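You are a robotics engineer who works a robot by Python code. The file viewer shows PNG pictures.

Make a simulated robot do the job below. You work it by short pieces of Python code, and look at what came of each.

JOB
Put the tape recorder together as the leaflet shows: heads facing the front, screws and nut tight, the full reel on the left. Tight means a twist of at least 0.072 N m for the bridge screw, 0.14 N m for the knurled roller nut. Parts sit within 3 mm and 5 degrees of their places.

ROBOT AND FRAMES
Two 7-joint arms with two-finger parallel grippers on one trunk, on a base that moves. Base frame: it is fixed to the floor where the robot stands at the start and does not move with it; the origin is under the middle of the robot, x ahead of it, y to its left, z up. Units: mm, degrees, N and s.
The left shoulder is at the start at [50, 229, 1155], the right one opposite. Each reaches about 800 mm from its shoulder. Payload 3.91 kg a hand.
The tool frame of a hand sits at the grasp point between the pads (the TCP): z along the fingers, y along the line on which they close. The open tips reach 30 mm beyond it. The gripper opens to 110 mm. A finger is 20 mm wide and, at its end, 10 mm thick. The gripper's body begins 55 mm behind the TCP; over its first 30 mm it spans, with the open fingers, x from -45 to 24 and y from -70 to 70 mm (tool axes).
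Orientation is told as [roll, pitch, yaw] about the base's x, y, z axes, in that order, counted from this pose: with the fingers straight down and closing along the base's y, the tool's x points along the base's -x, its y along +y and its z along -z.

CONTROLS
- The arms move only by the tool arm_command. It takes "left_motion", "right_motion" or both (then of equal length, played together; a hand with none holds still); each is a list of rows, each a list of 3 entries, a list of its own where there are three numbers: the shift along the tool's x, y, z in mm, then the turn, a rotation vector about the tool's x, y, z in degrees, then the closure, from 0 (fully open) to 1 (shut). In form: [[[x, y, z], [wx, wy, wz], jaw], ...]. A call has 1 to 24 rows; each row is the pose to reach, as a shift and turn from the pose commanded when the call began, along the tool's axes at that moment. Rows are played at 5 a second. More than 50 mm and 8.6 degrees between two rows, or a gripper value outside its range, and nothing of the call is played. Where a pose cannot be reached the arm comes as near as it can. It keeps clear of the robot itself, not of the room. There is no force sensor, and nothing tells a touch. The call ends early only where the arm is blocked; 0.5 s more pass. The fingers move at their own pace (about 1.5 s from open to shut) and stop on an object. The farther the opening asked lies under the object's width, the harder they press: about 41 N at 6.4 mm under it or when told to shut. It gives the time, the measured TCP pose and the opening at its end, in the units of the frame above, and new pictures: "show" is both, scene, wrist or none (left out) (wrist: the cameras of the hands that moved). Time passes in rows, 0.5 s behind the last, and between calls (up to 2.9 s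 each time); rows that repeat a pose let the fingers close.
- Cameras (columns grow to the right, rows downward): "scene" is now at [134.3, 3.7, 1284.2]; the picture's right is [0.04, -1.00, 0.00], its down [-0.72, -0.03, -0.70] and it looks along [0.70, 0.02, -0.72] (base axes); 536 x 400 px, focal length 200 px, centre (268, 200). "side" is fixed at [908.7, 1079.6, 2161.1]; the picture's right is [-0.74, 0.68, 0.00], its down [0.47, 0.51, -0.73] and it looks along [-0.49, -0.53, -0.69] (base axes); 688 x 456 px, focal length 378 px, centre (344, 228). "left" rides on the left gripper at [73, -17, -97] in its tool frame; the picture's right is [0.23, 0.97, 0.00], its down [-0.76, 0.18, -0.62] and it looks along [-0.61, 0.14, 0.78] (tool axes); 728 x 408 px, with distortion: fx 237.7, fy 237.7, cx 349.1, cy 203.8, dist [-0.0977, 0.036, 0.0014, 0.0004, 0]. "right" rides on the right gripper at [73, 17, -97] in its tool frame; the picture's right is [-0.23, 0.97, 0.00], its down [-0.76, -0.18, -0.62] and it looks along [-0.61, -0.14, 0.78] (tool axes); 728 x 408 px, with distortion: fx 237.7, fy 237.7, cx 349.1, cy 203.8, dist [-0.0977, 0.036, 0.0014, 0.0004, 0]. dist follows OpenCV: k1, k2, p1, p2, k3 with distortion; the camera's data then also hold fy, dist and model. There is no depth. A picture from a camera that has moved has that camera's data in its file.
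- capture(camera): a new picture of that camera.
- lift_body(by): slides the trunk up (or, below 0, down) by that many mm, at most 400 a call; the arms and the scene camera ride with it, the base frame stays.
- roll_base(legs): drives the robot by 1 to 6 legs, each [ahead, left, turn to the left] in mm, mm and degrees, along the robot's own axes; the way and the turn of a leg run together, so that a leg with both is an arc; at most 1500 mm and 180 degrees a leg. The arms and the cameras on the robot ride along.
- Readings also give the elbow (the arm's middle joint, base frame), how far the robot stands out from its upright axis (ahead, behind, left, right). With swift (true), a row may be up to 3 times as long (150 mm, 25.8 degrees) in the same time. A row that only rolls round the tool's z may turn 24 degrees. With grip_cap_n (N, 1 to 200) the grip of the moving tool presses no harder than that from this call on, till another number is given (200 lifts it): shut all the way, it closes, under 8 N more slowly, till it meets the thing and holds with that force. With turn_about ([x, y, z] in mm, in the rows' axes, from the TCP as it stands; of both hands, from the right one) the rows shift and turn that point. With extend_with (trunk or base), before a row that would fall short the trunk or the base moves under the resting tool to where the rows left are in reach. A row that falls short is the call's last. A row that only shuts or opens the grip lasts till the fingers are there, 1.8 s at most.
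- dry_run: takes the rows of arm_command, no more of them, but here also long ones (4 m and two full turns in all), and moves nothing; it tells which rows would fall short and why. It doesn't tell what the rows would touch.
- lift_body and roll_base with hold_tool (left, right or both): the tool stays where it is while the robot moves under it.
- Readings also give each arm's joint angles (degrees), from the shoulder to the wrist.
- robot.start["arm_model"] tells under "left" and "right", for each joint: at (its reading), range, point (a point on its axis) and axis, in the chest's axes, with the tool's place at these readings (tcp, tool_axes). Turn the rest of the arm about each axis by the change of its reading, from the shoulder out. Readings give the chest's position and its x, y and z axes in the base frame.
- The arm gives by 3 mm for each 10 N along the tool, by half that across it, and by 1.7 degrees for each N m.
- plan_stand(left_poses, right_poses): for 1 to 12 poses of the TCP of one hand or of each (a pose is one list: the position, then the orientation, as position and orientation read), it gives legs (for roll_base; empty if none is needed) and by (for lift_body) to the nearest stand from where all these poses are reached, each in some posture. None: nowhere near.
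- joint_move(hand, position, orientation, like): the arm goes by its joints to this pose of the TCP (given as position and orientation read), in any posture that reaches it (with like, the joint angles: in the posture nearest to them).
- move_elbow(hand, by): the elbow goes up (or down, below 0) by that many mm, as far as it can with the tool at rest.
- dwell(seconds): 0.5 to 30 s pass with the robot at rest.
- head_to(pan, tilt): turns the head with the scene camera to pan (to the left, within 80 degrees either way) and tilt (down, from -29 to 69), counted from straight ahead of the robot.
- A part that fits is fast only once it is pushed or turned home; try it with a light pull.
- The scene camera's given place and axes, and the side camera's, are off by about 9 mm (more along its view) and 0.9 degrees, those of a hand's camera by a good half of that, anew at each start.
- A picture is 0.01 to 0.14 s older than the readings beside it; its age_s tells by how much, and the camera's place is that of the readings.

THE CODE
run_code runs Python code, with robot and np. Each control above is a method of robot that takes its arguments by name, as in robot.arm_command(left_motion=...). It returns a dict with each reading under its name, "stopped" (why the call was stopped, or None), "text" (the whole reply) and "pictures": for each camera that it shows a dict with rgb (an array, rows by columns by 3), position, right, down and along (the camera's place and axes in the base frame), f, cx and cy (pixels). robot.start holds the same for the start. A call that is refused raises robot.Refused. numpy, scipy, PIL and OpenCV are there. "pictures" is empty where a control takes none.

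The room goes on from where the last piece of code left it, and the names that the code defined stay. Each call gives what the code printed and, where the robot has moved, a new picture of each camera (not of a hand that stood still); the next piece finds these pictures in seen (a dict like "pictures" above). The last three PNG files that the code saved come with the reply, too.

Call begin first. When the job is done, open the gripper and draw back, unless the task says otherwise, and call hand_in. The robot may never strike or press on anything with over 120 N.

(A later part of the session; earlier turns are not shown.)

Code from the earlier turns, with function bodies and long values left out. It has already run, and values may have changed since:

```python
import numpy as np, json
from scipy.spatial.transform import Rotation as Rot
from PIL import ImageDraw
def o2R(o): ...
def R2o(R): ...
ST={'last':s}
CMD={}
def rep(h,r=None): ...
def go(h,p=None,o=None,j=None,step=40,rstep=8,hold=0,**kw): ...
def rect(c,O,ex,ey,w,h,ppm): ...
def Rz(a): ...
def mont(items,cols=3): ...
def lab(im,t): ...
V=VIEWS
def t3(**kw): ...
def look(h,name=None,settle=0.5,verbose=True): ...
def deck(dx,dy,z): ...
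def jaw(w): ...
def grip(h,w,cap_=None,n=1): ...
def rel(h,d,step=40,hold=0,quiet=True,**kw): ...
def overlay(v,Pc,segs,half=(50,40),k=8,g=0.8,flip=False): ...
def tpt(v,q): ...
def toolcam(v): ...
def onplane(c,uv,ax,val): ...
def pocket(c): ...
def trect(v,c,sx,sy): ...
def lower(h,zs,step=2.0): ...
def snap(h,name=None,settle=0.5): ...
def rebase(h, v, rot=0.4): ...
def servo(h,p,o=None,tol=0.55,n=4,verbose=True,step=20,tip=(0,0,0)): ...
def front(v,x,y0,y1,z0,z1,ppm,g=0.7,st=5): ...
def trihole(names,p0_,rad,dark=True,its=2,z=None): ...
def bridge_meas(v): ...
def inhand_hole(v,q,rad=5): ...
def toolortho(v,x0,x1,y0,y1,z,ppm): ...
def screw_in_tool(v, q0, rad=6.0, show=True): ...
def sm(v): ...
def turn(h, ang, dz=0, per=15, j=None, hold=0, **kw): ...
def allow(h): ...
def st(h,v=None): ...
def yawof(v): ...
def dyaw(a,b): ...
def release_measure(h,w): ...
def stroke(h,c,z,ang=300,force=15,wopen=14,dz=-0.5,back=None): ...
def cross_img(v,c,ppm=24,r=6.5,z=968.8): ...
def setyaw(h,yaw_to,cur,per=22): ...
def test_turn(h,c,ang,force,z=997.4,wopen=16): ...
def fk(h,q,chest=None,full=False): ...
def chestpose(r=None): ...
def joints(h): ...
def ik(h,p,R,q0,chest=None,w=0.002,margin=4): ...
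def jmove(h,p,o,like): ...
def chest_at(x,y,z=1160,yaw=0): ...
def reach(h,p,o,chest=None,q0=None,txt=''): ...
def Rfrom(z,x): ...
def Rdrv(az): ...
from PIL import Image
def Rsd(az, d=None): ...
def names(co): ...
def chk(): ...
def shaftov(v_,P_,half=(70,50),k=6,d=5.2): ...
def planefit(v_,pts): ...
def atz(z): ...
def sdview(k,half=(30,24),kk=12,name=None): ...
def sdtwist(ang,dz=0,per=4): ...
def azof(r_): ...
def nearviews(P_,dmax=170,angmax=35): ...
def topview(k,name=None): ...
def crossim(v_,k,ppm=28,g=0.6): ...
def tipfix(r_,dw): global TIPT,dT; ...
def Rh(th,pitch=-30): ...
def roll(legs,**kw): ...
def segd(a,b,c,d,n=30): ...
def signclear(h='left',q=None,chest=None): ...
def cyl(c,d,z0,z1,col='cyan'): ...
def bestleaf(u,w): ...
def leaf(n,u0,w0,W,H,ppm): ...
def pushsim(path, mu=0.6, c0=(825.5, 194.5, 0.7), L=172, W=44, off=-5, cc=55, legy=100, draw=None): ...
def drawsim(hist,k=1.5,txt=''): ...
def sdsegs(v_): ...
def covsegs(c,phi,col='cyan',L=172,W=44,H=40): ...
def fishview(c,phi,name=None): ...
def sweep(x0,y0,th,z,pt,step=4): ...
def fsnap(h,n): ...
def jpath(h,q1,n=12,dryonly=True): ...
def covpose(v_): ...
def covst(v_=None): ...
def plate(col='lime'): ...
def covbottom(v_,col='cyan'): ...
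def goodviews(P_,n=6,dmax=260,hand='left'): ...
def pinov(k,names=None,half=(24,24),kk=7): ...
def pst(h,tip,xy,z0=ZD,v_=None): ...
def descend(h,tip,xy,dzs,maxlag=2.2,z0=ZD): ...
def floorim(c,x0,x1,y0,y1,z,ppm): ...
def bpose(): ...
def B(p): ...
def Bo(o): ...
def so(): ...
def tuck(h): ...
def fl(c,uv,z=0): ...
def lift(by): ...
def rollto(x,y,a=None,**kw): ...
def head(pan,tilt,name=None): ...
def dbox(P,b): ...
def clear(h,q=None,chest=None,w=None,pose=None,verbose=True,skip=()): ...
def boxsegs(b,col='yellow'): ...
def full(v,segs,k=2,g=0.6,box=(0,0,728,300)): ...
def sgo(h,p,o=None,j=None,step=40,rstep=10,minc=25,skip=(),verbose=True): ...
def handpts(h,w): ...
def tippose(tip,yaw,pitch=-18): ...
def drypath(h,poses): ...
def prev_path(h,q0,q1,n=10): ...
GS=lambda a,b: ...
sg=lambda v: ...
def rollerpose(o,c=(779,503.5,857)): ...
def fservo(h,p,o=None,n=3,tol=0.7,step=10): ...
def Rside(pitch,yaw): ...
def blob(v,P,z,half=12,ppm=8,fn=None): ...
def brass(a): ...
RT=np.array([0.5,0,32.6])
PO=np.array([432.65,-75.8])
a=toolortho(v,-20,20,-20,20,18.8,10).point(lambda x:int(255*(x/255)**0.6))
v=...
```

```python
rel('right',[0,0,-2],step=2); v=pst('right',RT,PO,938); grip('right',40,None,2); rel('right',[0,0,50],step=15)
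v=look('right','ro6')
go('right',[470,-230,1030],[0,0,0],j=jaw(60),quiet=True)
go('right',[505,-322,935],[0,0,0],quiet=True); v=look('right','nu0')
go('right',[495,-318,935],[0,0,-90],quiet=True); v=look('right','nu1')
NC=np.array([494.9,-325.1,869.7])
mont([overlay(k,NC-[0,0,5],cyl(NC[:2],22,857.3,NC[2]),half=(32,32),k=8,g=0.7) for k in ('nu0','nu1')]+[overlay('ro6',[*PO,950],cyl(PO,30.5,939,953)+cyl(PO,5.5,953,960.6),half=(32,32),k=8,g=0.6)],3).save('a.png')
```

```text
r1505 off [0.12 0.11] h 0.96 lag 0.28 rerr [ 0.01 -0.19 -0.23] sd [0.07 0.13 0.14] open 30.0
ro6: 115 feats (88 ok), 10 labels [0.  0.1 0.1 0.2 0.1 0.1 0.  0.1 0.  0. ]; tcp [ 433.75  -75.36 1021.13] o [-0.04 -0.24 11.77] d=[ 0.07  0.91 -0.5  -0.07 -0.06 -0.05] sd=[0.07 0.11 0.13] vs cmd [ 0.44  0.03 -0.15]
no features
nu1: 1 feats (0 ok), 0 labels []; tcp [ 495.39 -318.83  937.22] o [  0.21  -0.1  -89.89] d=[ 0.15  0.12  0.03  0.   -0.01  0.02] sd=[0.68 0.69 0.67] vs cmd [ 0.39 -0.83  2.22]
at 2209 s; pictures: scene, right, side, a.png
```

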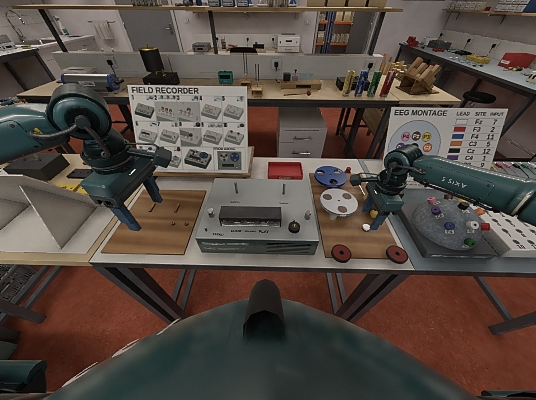

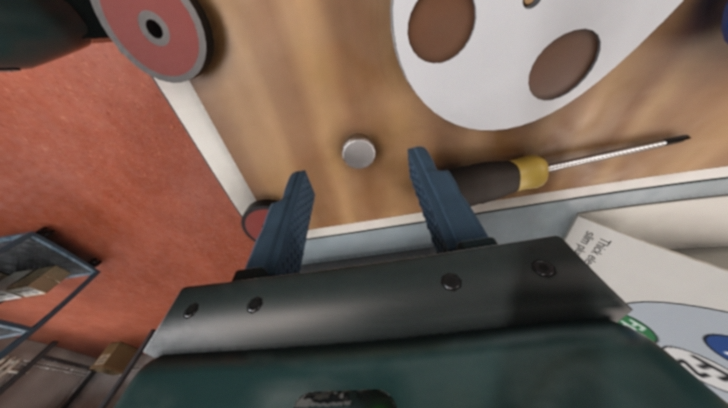

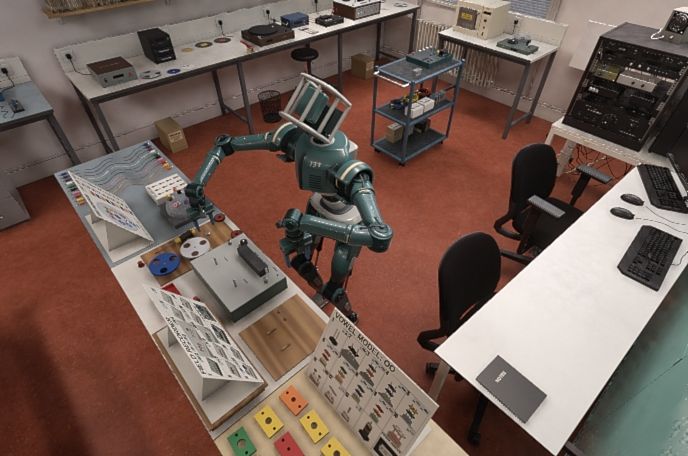

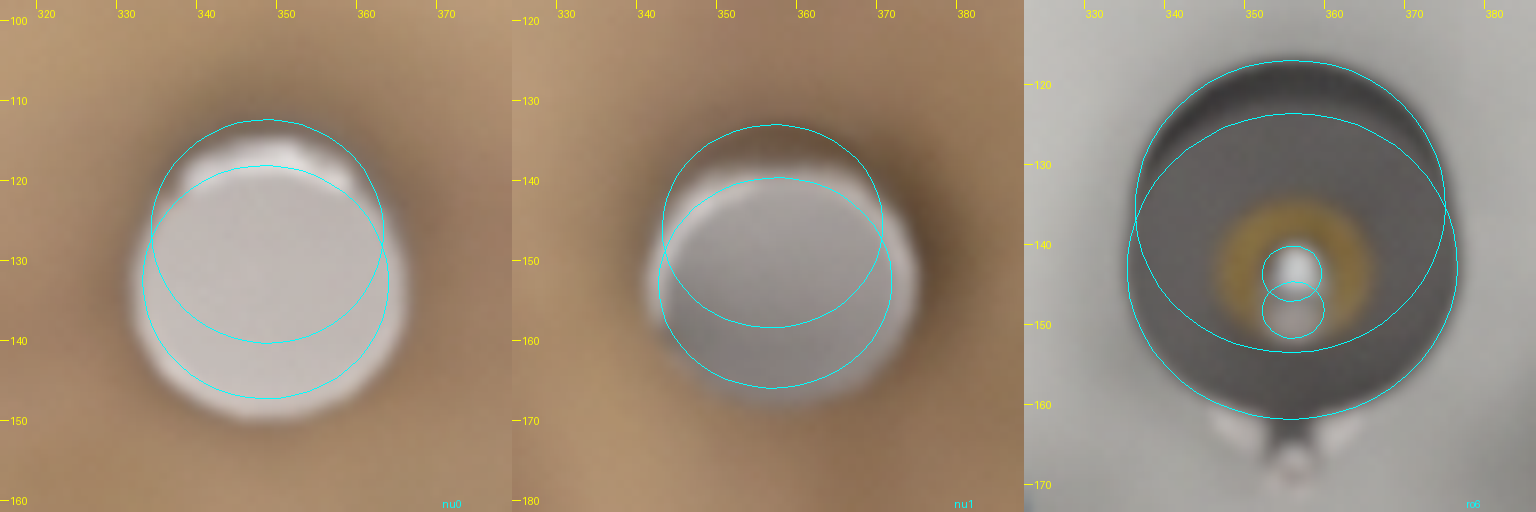

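```python
NC,e=t3(nu0=(349.2,133.8),nu1=(358.3,153.5)); print(NC,e)
ims=[overlay(k,NC-[0,0,5],cyl(NC[:2],25,857.3,NC[2]),half=(45,42),k=6,g=0.7) for k in ('sb2','l1437','nu0')]
KC=np.array([545,-222,873.])
ims+=[overlay(k,KC,cyl(KC[:2],22,857.3,873),half=(45,42),k=6,g=0.7) for k in ('sb2','sb4','nu0')]
mont(ims,3).save('a.png')
```

```text
[ 495.41 -325.01  870.03] [0.26 0.26]
at 2209 s; pictures: a.png
```

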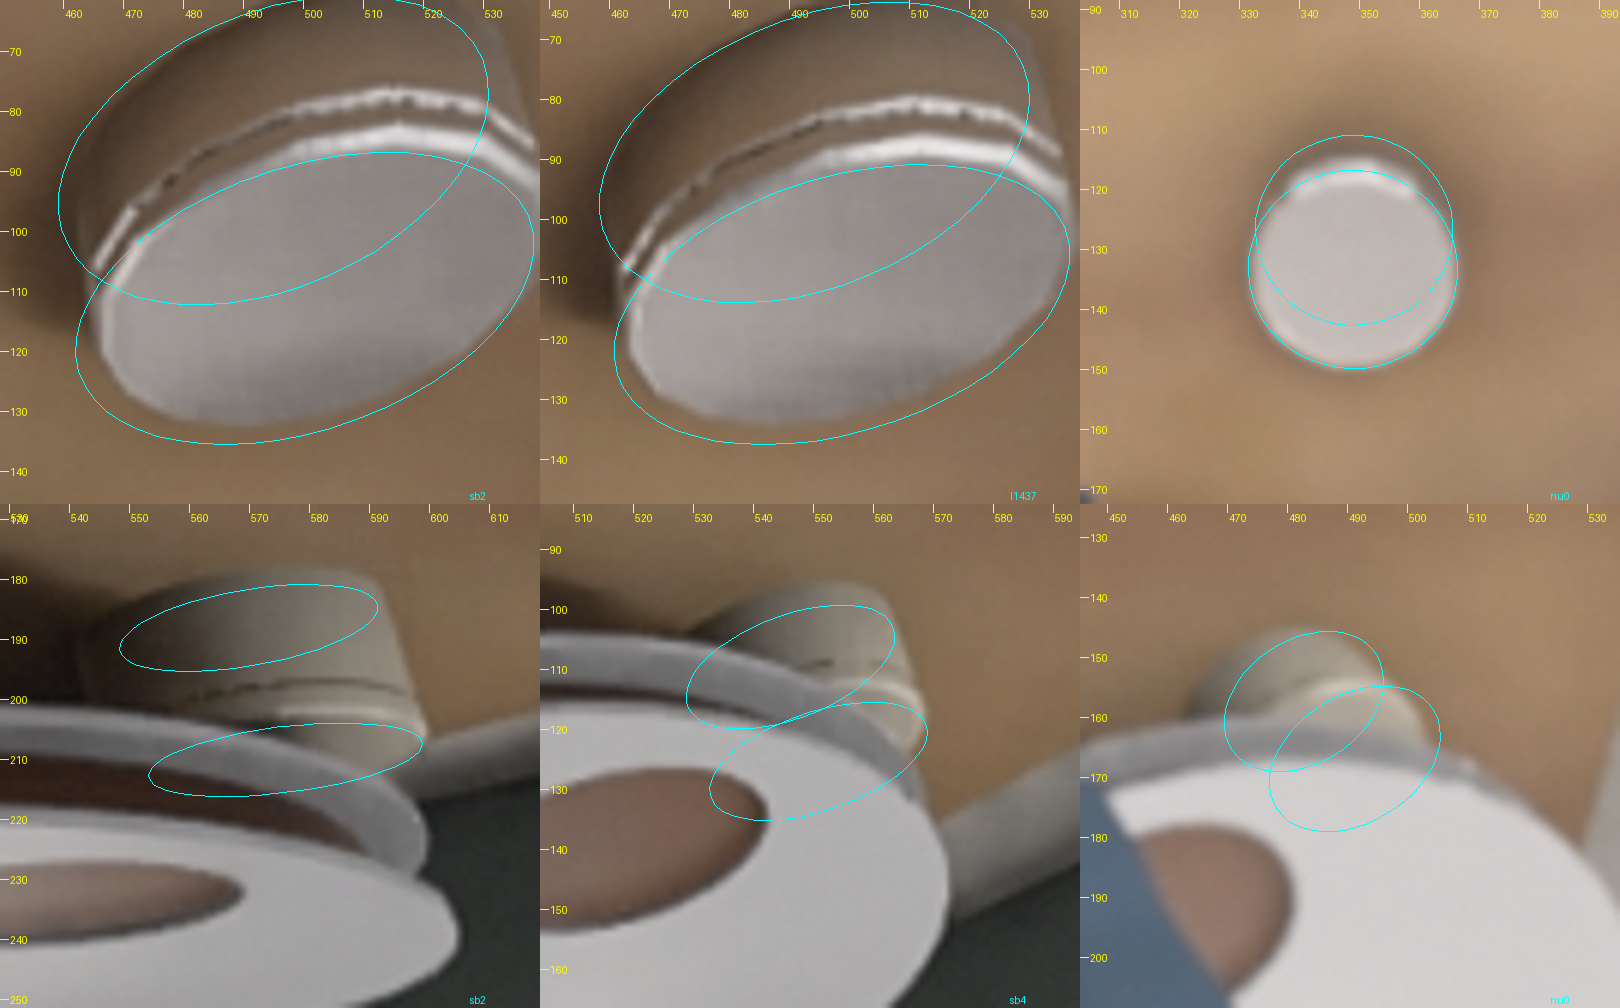

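```python
mont([overlay(k,[452.5,-76.2,950],cyl((452.5,-76.2),4.6,938,958),half=(24,24),k=8,g=0.7) for k in ('rp0','rp1','rp2','gr1','ro6')],3).save('a.png')
```

```text
at 2209 s; pictures: a.png
```

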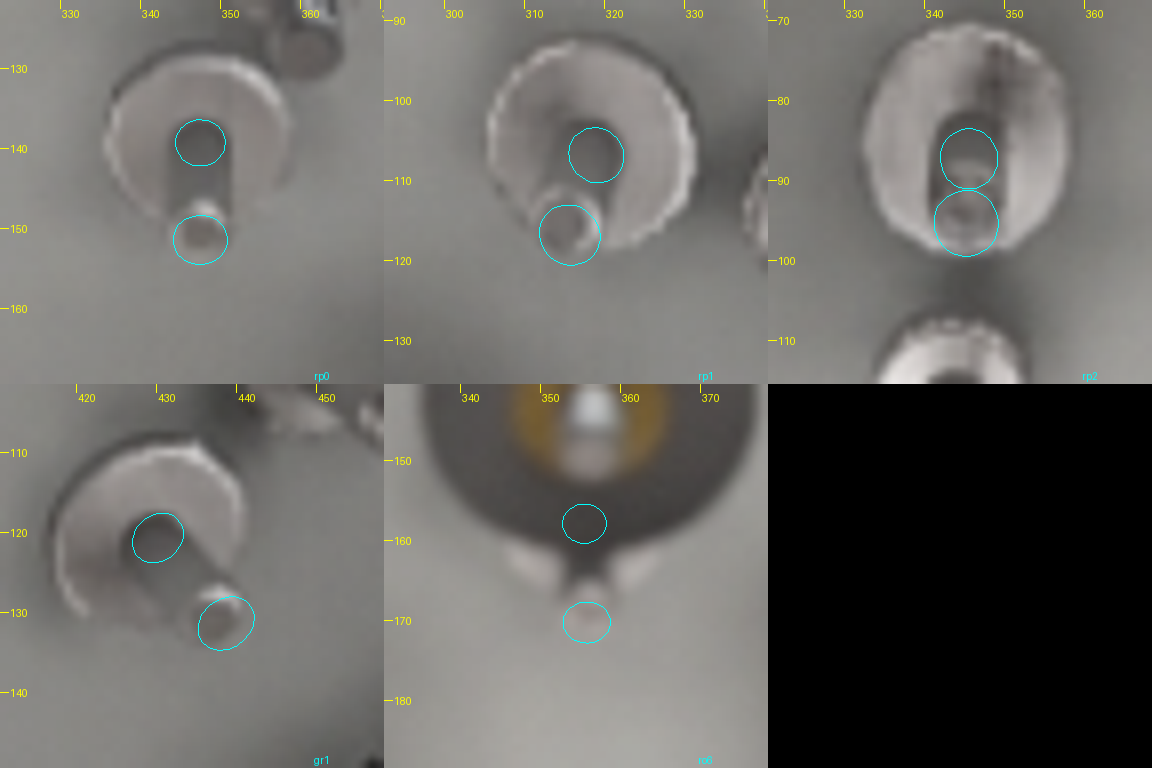

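```python
go('right',[495.4,-325,925],[0,0,0],j=jaw(42),quiet=True); FOFF={}
v=fservo('right',[495.4,-325,894.5],[0,0,0],step=8)
grip('right',0,15,4); v=fsnap('right','nu2'); rep('right'); NG=v
rel('right',[0,0,60],step=12); v=fsnap('right','nu3')
NT=NG['T'][1].T@(np.array([495.4,-325,857.3])-NG['T'][0]); print(NT)
mont([toolortho(v,-18,18,-18,18,NT[2]-12.3,14),toolortho(v,-18,18,-18,18,NT[2],14)],2).save('a.png')
```

```text
err [-0.21 -0.11  2.15]
  err [-0.4  -1.03  0.28]
  err [ 0.35  0.33 -0.65]
right t=2218.6 p=[ 495.2 -324.5  894.4] o=[ 0.   0.  -0.1] open=24.3 err=[-0.2 -0.5  1.9] rerr=[-0.  -0.  -0.1] stop=None
[ 0.38 -0.34 36.55]
at 2221 s; pictures: scene, right, side, a.png
```

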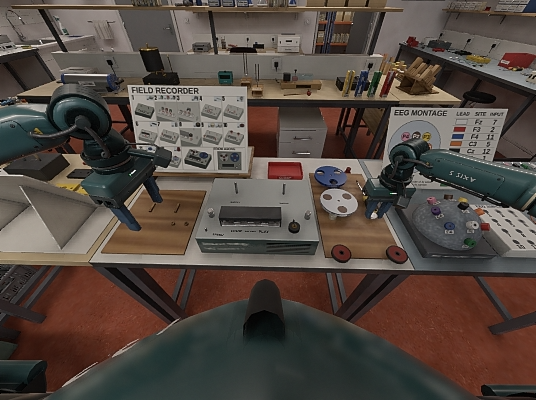

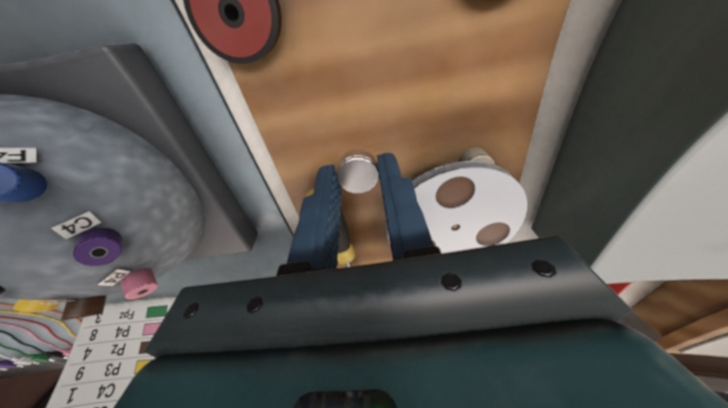

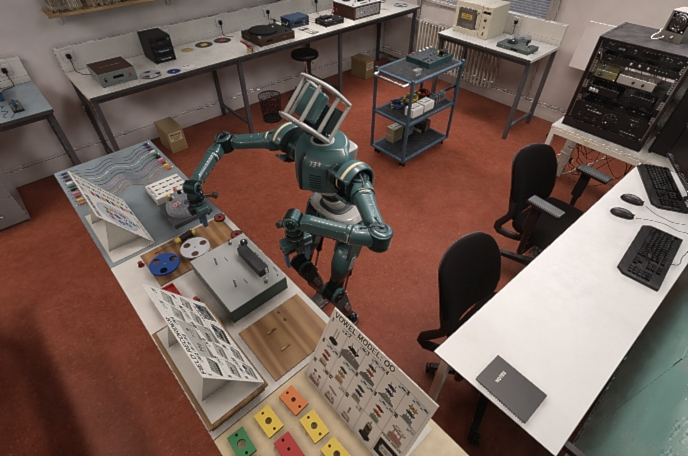

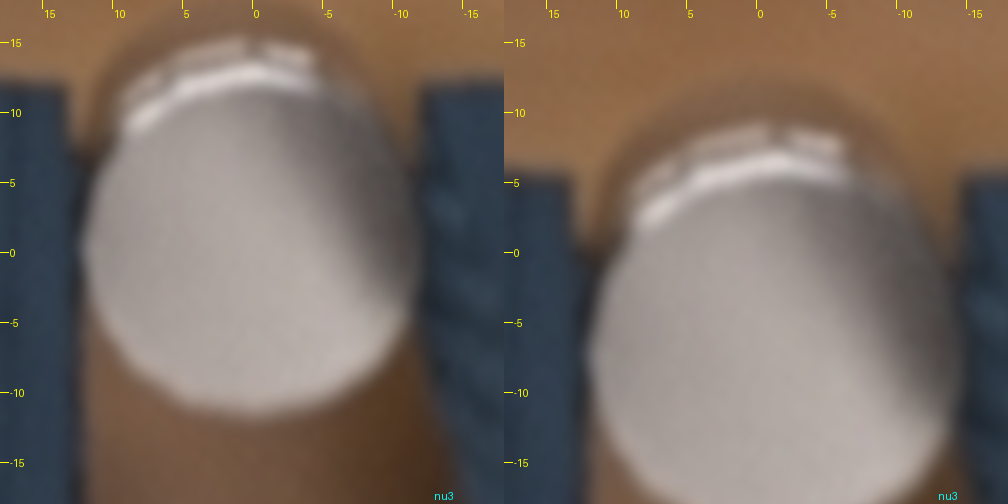

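```python
NT=np.array([0.3,0,36.5])
go('right',[480,-250,1030],[0,0,10],quiet=True); go('right',[440,-80,1020],[0,0,40],quiet=True); print(joints('right'))
v=servo('right',[*PO,964],[0,0,40],tip=NT,tol=0.45,n=6)
v=descend('right',NT,PO,[2,1,1,1,1,1,1,1,1,1,1],z0=953,maxlag=1.5)
toolortho(v,-18,18,-18,18,NT[2]-12.3,12).save('a.png')
```

```text
[  87.7   27.9  -89.4   98.9  -92.3   89.6 -149.1]
 r1509 err [ 0.12 -0.08 -0.3 ] rerr [ 0.3  -0.36 -0.01] sd [0.19 0.28 0.3 ] open 24.3
 r1510 off [ 0.11 -0.04] h 8.63 lag -0.07 rerr [ 0.24 -0.36 -0.05] sd [0.15 0.26 0.26] open 24.3
 r1511 off [ 0.09 -0.17] h 7.75 lag 0.05 rerr [ 0.26 -0.31 -0.  ] sd [0.15 0.23 0.25] open 24.3
 r1512 off [-0.27  0.32] h 6.98 lag 0.28 rerr [ 0.32 -0.43  0.02] sd [0.16 0.25 0.28] open 24.3
 r1513 off [-0.28 -0.04] h 5.71 lag 0.00 rerr [ 0.28 -0.33  0.  ] sd [0.16 0.23 0.25] open 24.2
 r1514 off [-0.22  0.07] h 5.55 lag 0.85 rerr [ 0.28 -0.31  0.02] sd [0.15 0.22 0.23] open 24.2
 r1515 off [0.03 0.26] h 4.68 lag 0.97 rerr [ 0.28 -0.38  0.01] sd [0.16 0.23 0.25] open 24.2
 r1516 off [-0.    0.27] h 4.64 lag 1.94 rerr [ 0.29 -0.39  0.  ] sd [0.16 0.24 0.24] open 24.2
  contact
at 2232 s; pictures: scene, right, side, a.png
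```

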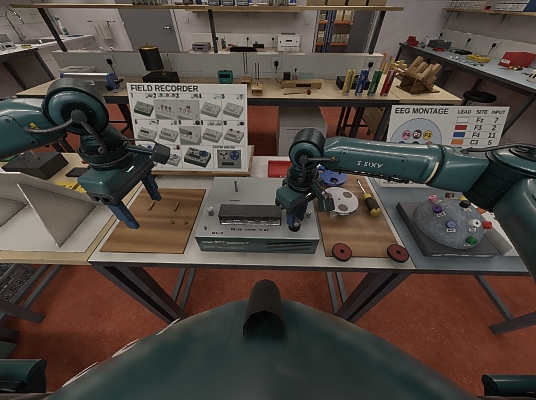

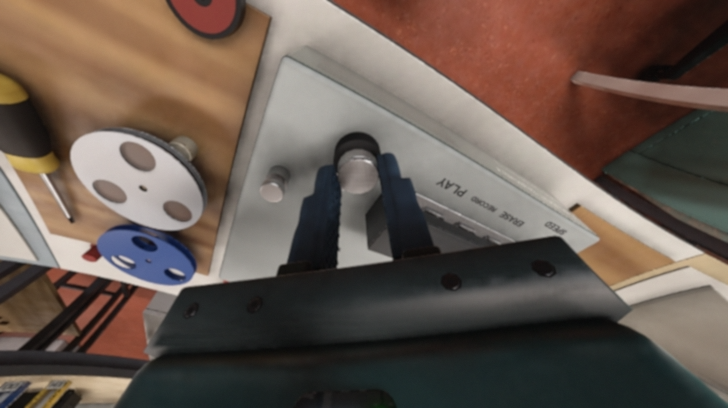

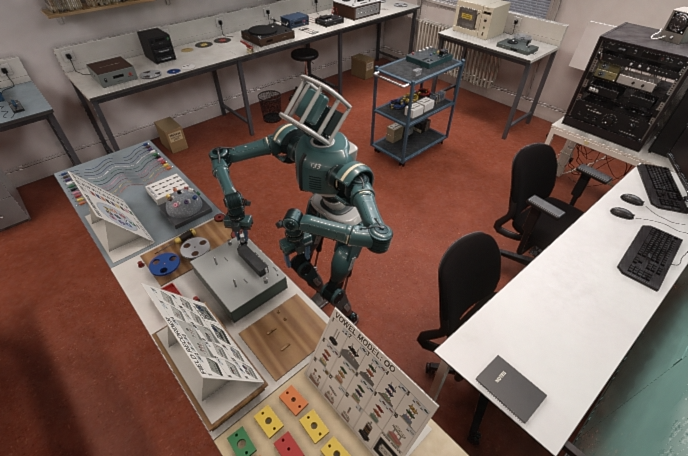

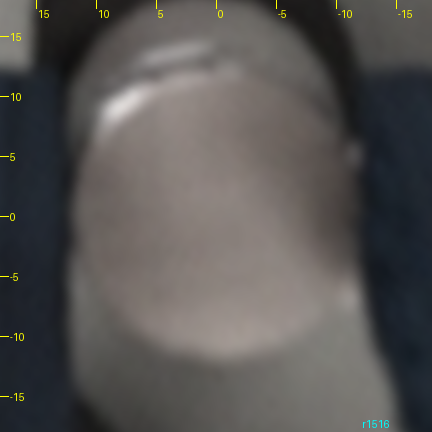

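```python
for i in range(4):
    turn('right',-70,per=12); v=pst('right',NT,PO,953); print('   yaw',round(R2o(CMD['right'][1])[2],1),joints('right')[6])
toolortho(v,-18,18,-18,18,NT[2]-12.3,12).save('a.png')
```

```text
r1517 off [0.15 0.05] h 4.41 lag 1.70 rerr [-0.28 -0.22 -0.18] sd [0.11 0.09 0.23] open 24.2
   yaw -30.0 -77.4
 r1518 off [0.11 0.16] h 4.19 lag 1.48 rerr [-0.23 -0.27 -0.22] sd [0.14 0.12 0.19] open 24.3
   yaw -100.0 -7.3
 r1519 off [-0.79 -0.21] h 3.34 lag 0.63 rerr [-0.14 -0.12 -0.09] sd [0.55 0.64 0.57] open 24.3
   yaw -170.0 62.0
 r1520 off [-0.14 -0.42] h 4.39 lag 1.69 rerr [ 0.11 -0.11 -0.23] sd [0.25 0.27 0.49] open 24.3
   yaw 120.0 131.6
at 2240 s; pictures: scene, right, side, a.png
```

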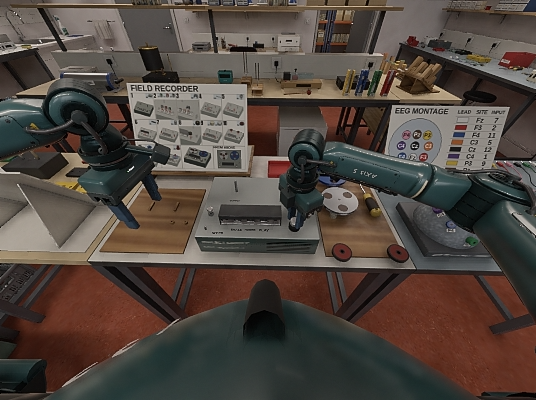

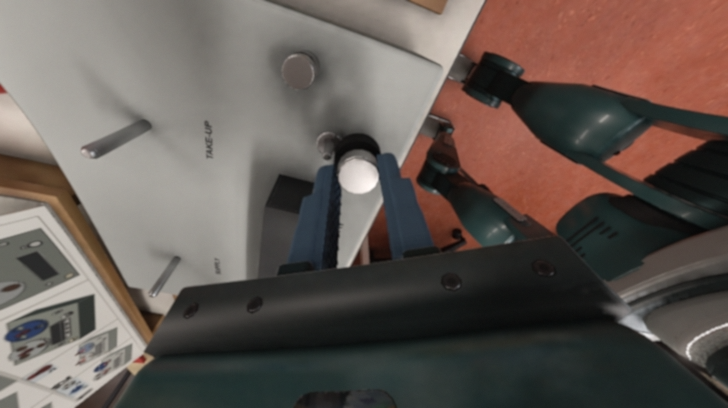

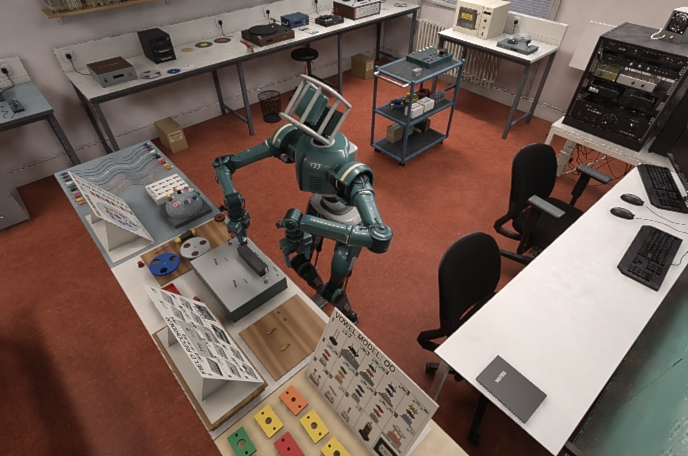

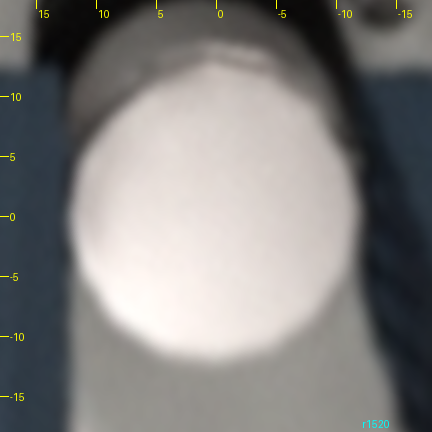

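```python
for i in range(2):
    rel('right',[0,0,2 if i==0 else 1],step=2); v=pst('right',NT,PO,953); print(ST['last']['right_position'])
rel('right',[0,0,1],step=2); v=pst('right',NT,PO,953); print(ST['last']['right_position'])
toolortho(v,-18,18,-18,18,NT[2]-12.3,12).save('a.png')
```

```text
r1521 off [-0.15 -0.4 ] h 4.38 lag -0.33 rerr [ 0.11 -0.09 -0.19] sd [0.25 0.27 0.49] open 24.3
[431.7, -76.3, 993.5]
 r1522 off [-0.15 -0.47] h 4.20 lag -1.51 rerr [ 0.02  0.02 -0.05] sd [0.27 0.32 0.52] open 24.3
[431.8, -76.3, 993.5]
 r1523 off [-0.04 -0.42] h 4.75 lag -1.95 rerr [-0.01 -0.09 -0.05] sd [0.24 0.23 0.43] open 24.3
[431.8, -76.4, 994.1]
at 2243 s; pictures: scene, side, a.png
```

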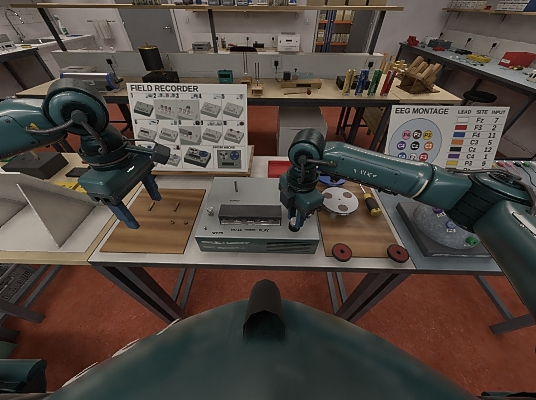

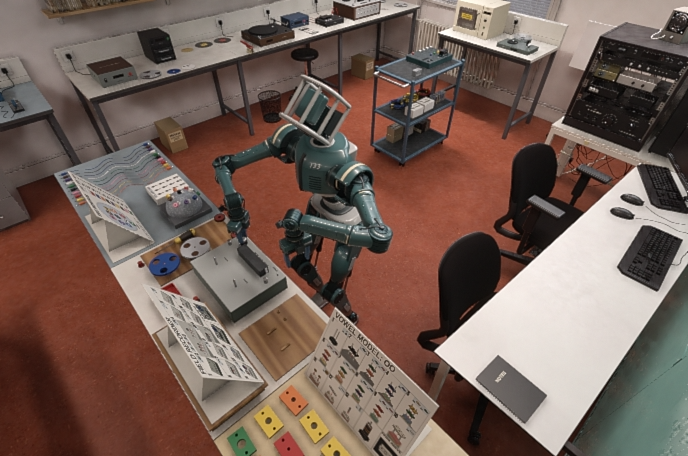

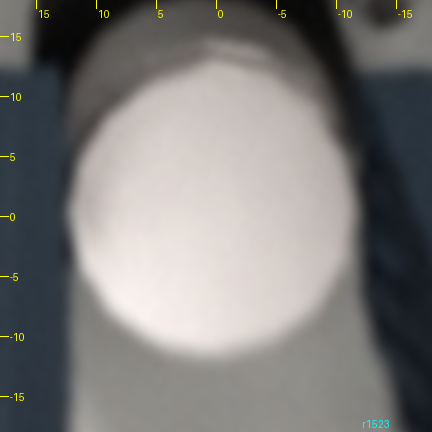

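```python
NV=[]
def nut_rewind(z):
    v=look('right',verbose=False); lag=v['T'][0][2]-CMD['right'][0][2]
    if abs(lag)>0.7: rel('right',[0,0,round(lag)],step=2)
    grip('right',33,None,3)
    y=R2o(CMD['right'][1])[2]; y=y-360 if y>60 else y
    turn('right',40-y,per=22)
    v=servo('right',[*PO,z],[0,0,40],tol=0.55,n=3,verbose=False); NV.append(v['name']); print('rewound',v['name'],v['T'][0]-[*PO,z])
    return v
def nut_turn(force=14,chunks=(70,70,70,70),dz=-1):
    grip('right',0,force,4); v=look('right',verbose=False); print('  grip',v['open'],round(v['T'][0][2],2),np.round(Rot.from_matrix(v['T'][1]@CMD['right'][1].T).as_rotvec(degrees=True),2))
    for i,a in enumerate(chunks):
        turn('right',-a,dz=dz if i==0 else 0,per=12); v=look('right',verbose=False); r=ST['last']
        print('   yaw %.0f z %.2f (read %.1f) lag %.2f twist %.2f (read %.2f) open %.1f'%(R2o(CMD['right'][1])[2],v['T'][0][2],r['right_position'][2],v['T'][0][2]-CMD['right'][0][2],Rot.from_matrix(v['T'][1]@CMD['right'][1].T).as_rotvec(degrees=True)[2],Rot.from_matrix(o2R(r['right_orientation'])@CMD['right'][1].T).as_rotvec(degrees=True)[2],v['open']))
    return v
def nutims(names,z=966):
    out=[]
    for k in names:
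        a=rect(V[k],np.array([*PO,z])+Rz(40)@[20,20,0],Rz(40)@[0,-1,0],Rz(40)@[-1,0,0],40,40,10); im=Image.fromarray(a); d=ImageDraw.Draw(im); d.ellipse([78,78,322,322],outline='cyan'); out.append(lab(im,k))
    return out
for z in (993.5,992.8):
    nut_rewind(z); nut_turn()
nut_rewind(992)
mont(nutims(NV),3).save('a.png')
```

```text
rewound r1526 [-0.06 -0.27 -0.1 ]
  grip 24.0 993.47 [0.28 0.06 0.07]
   yaw -30 z 993.05 (read 993.3) lag 0.66 twist -0.10 (read -0.10) open 24.0
   yaw -100 z 992.79 (read 992.6) lag 0.39 twist -0.04 (read -0.00) open 24.0
   yaw -170 z 991.90 (read 992.3) lag -0.49 twist 0.01 (read -0.00) open 24.0
   yaw 120 z 992.43 (read 992.1) lag 0.04 twist -0.03 (read 0.00) open 24.0
rewound r1535 [-0.37  0.08 -0.32]
  grip 23.9 992.43 [ 0.17 -0.32 -0.22]
   yaw -30 z 992.03 (read 992.1) lag 0.54 twist -0.05 (read 0.00) open 23.9
   yaw -100 z 991.99 (read 991.9) lag 0.51 twist -0.25 (read -0.20) open 23.9
   yaw -170 z 991.78 (read 991.6) lag 0.29 twist -0.13 (read -0.20) open 23.9
   yaw 120 z 991.35 (read 991.4) lag -0.13 twist 0.04 (read 0.00) open 23.9
rewound r1543 [-0.4  -0.43  0.05]
at 2286 s; pictures: scene, right, side, a.png
```

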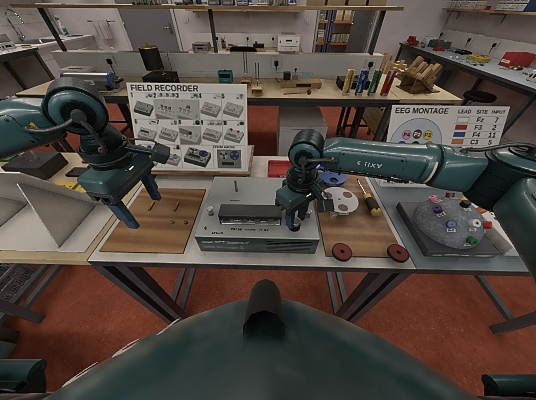

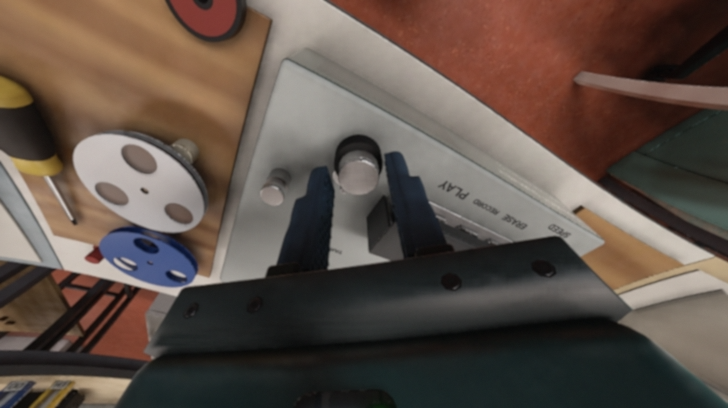

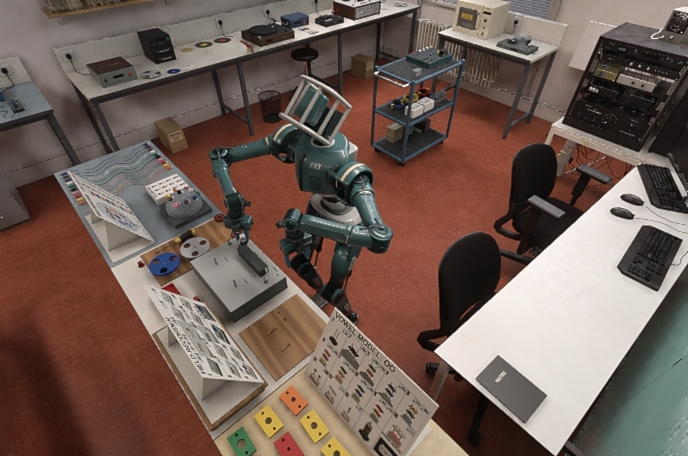

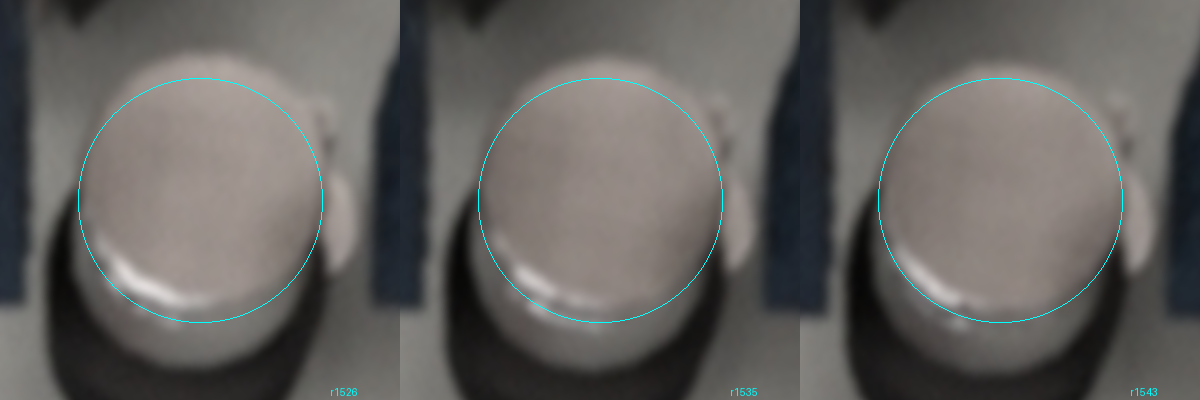

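```python
v=nut_turn(force=14,chunks=(70,70,70,70),dz=-1)
print(ST['last']['right_joints'] if 'right_joints' in ST['last'] else [k for k in ST['last']])
```

```text
grip 24.0 992.02 [-0.15 -0.21 -0.29]
   yaw -30 z 991.76 (read 992.1) lag 0.71 twist -0.20 (read -0.20) open 24.2
   yaw -100 z 991.57 (read 992.0) lag 0.52 twist -0.11 (read -0.10) open 24.2
   yaw -170 z 991.29 (read 990.7) lag 0.23 twist -0.26 (read -0.30) open 24.2
   yaw 120 z 991.05 (read 990.5) lag -0.00 twist -0.34 (read -0.30) open 24.2
['stopped', 'text', 'clock', 'left_position', 'left_orientation', 'left_opening', 'left_joint angles', 'left_elbow', 'right_position', 'right_orientation', 'right_opening', 'right_joint angles', 'right_elbow', 'trunk travel left (down, up)', 'robot x, y, heading', 'stands out', 'chest position', 'chest axes', 'head pan, tilt', 'pictures']
at 2297 s; pictures: scene, right, side
```

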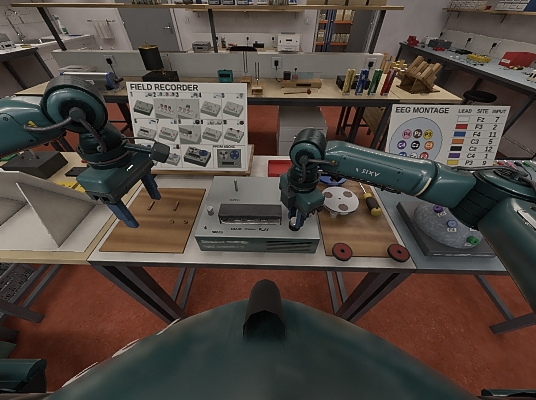

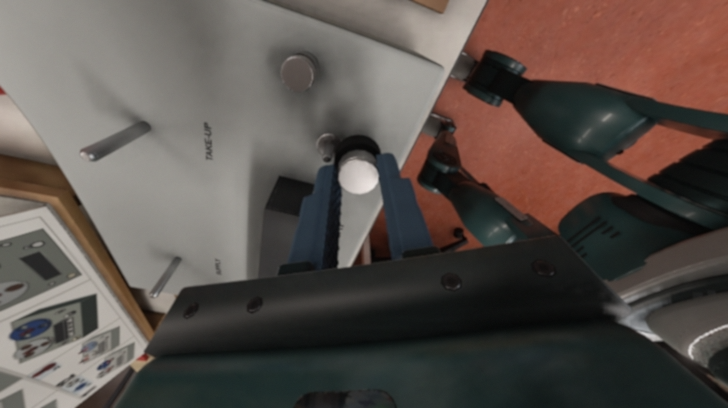

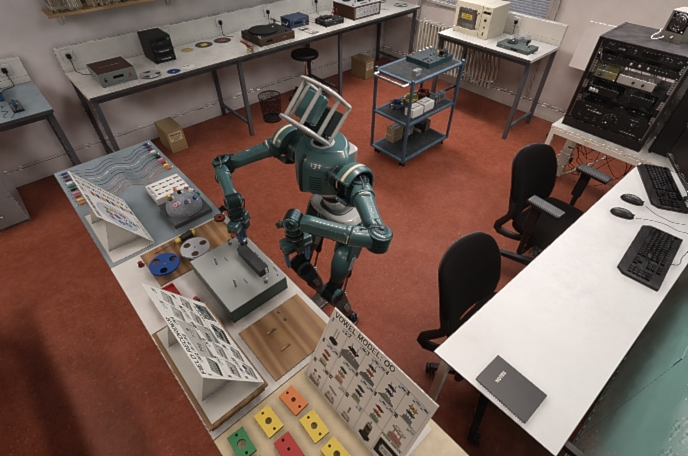

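```python
v=nut_rewind(991)
v=nut_turn(force=14,chunks=(40,40,40,40,40,40,40),dz=-1)
mont(nutims(NV[-3:]),3).save('nut.png') if hasattr(mont(nutims(NV[-3:]),3),'save') else None
```

```text
rewound r1552 [ 0.28 -0.32  0.01]
  grip 24.1 991.14 [0.3  0.01 0.  ]
   yaw -0 z 990.80 (read 990.2) lag 0.79 twist -0.16 (read -0.20) open 24.0
   yaw -40 z 990.45 (read 990.6) lag 0.43 twist -0.02 (read 0.00) open 23.9
   yaw -80 z 990.47 (read 990.4) lag 0.45 twist -0.38 (read -0.30) open 23.9
   yaw -120 z 990.81 (read 990.6) lag 0.80 twist -0.40 (read -0.40) open 23.9
   yaw -160 z 990.28 (read 990.5) lag 0.27 twist -0.01 (read 0.00) open 23.9
   yaw 160 z 990.08 (read 991.0) lag 0.07 twist -0.32 (read -0.30) open 23.8
   yaw 120 z 990.39 (read 990.9) lag 0.37 twist -0.27 (read -0.20) open 23.8
at 2318 s; pictures: scene, side, nut.png
```

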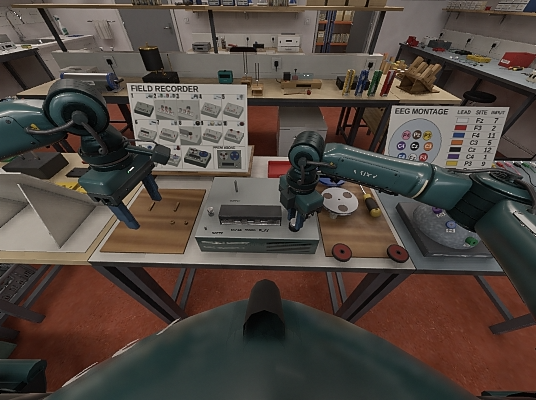

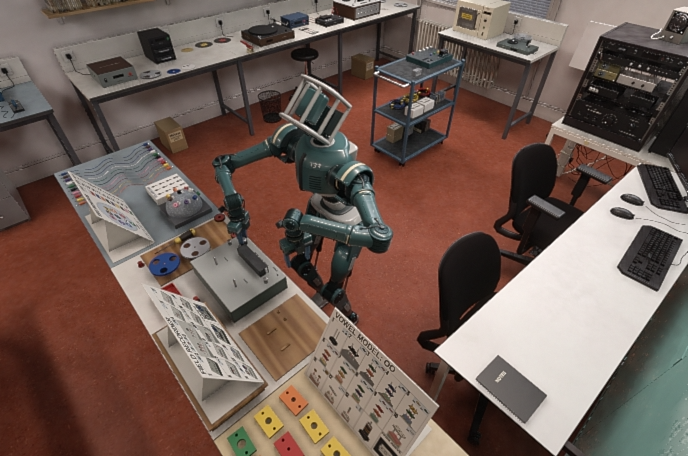

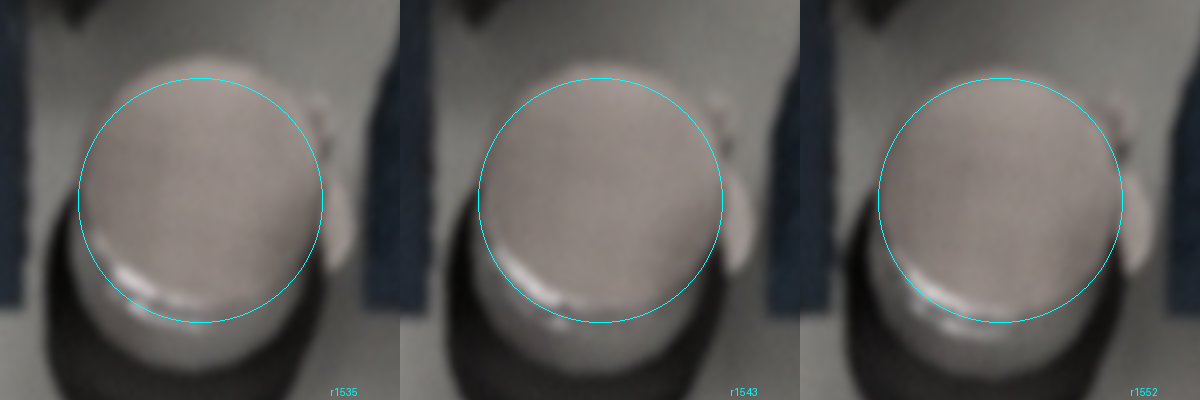

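```python
v=nut_rewind(990)
v=nut_turn(force=14,chunks=(40,40,40,40,40,40,40),dz=0)
mont(nutims(NV[-3:]),3).save('nut.png')
```

```text
rewound r1563 [-0.24 -0.1  -0.3 ]
  grip 24.3 989.77 [ 0.09 -0.1  -0.16]
   yaw 0 z 989.66 (read 989.0) lag -0.03 twist -0.16 (read -0.10) open 24.1
   yaw -40 z 989.87 (read 989.3) lag 0.17 twist 0.05 (read 0.00) open 24.6
   yaw -80 z 990.00 (read 989.4) lag 0.30 twist -0.04 (read -0.00) open 24.4
   yaw -120 z 989.76 (read 989.4) lag 0.07 twist -0.19 (read -0.10) open 24.3
   yaw -160 z 990.65 (read 990.1) lag 0.96 twist -0.01 (read -0.00) open 23.9
   yaw 160 z 990.18 (read 990.6) lag 0.48 twist 0.00 (read 0.00) open 24.0
   yaw 120 z 990.29 (read 990.6) lag 0.59 twist 0.26 (read 0.20) open 23.6
at 2339 s; pictures: scene, side, nut.png
```

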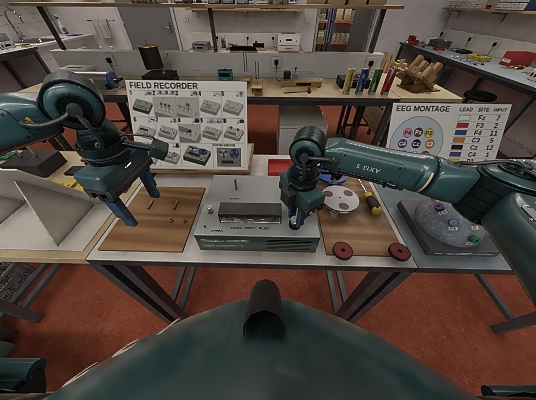

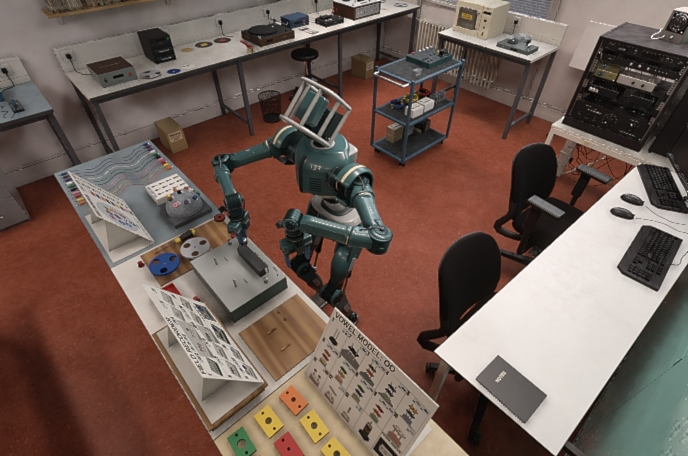

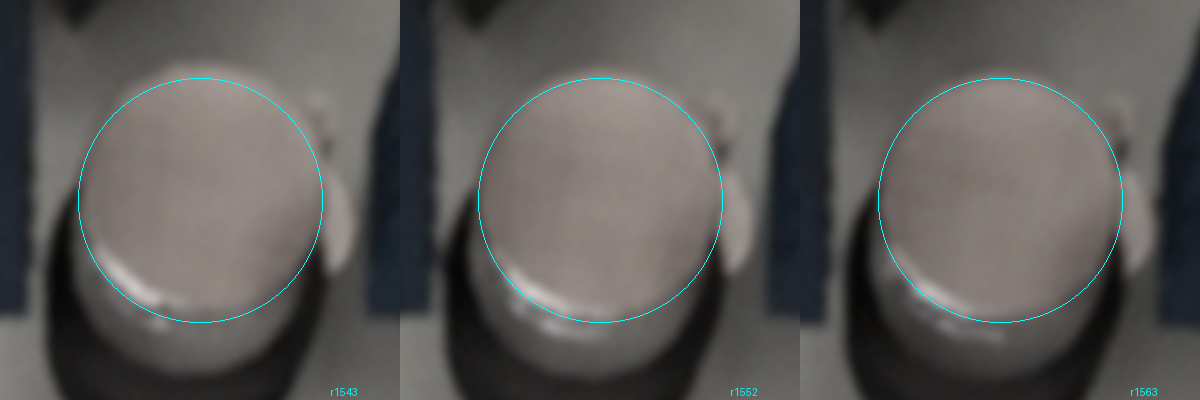

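```python
def tw():
    v=look('right',verbose=False); r=ST['last']
    return (round(Rot.from_matrix(v['T'][1]@CMD['right'][1].T).as_rotvec(degrees=True)[2],2), round(Rot.from_matrix(o2R(r['right_orientation'])@CMD['right'][1].T).as_rotvec(degrees=True)[2],2), np.round(v['T'][0]-CMD['right'][0],2), v['open'], r['right_joint angles'])
print(tw())
grip('right',33,None,3)
print(tw())
```

```text
(np.float64(0.24), np.float64(0.2), array([ 0.33, -0.66,  0.58]), 23.6, [79.1, 27.5, -82.7, 100.2, -99.2, 93.6, 131.7])
(np.float64(0.13), np.float64(0.2), array([-0.37, -0.94,  0.26]), 32.8, [79.0, 27.5, -82.7, 100.3, -99.3, 93.5, 131.7])
at 2341 s; pictures: scene, right, side
```

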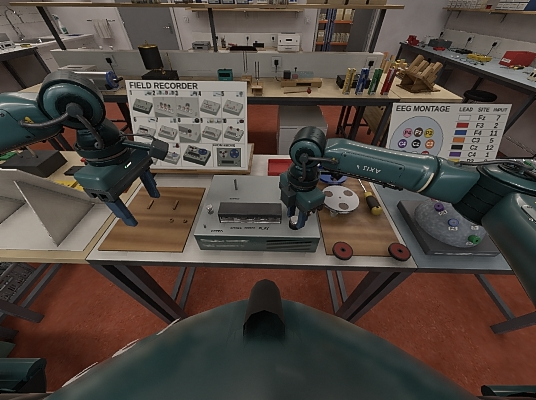

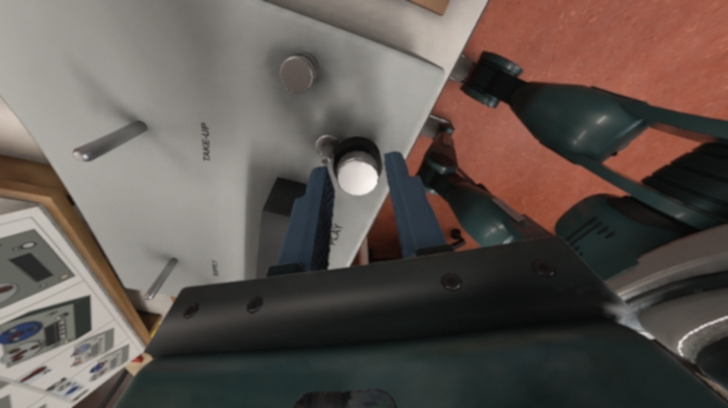

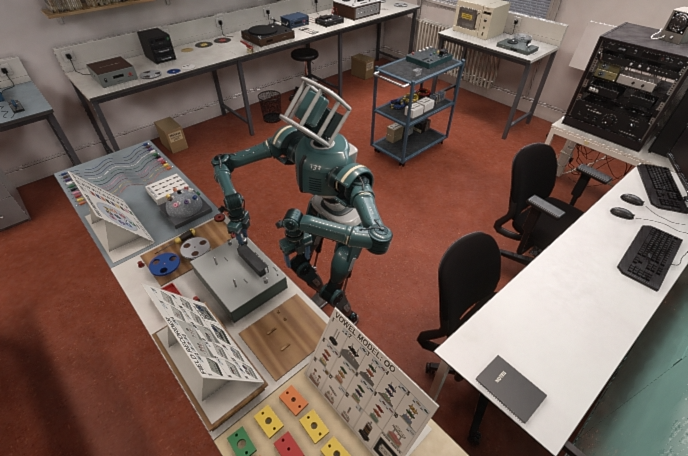

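```python
v=nut_rewind(990)
mont(nutims(NV[-3:]),3).save('nut.png')
def nuttop(k):
    # location of far edge of the nut's top in the rectified picture
    a=rect(V[k],np.array([*PO,966])+Rz(40)@[20,20,0],Rz(40)@[0,-1,0],Rz(40)@[-1,0,0],40,40,10).astype(float)
    s=(a[:,:,0]-a[:,:,1])[:,185:215].mean(1); g=a[:,185:215].mean((1,2))
    from scipy.ndimage import gaussian_filter1d as gf
    d=np.gradient(gf(g,3)); i=30+np.argmax(d[30:110]); j=270+np.argmin(d[270:345])
    return i,j
for k in NV: print(k,nuttop(k),np.round(V[k]['T'][0],2))
```

```text
rewound r1575 [-0.37 -0.44  0.44]
r1526 (np.int64(55), np.int64(307)) [432.59 -76.07 993.4 ]
r1535 (np.int64(59), np.int64(308)) [432.28 -75.72 992.48]
r1543 (np.int64(65), np.int64(309)) [432.25 -76.23 992.05]
r1552 (np.int64(71), np.int64(318)) [432.93 -76.12 991.01]
r1563 (np.int64(75), np.int64(316)) [432.41 -75.9  989.7 ]
r1575 (np.int64(77), np.int64(319)) [432.28 -76.24 990.44]
at 2347 s; pictures: scene, right, side, nut.png
```

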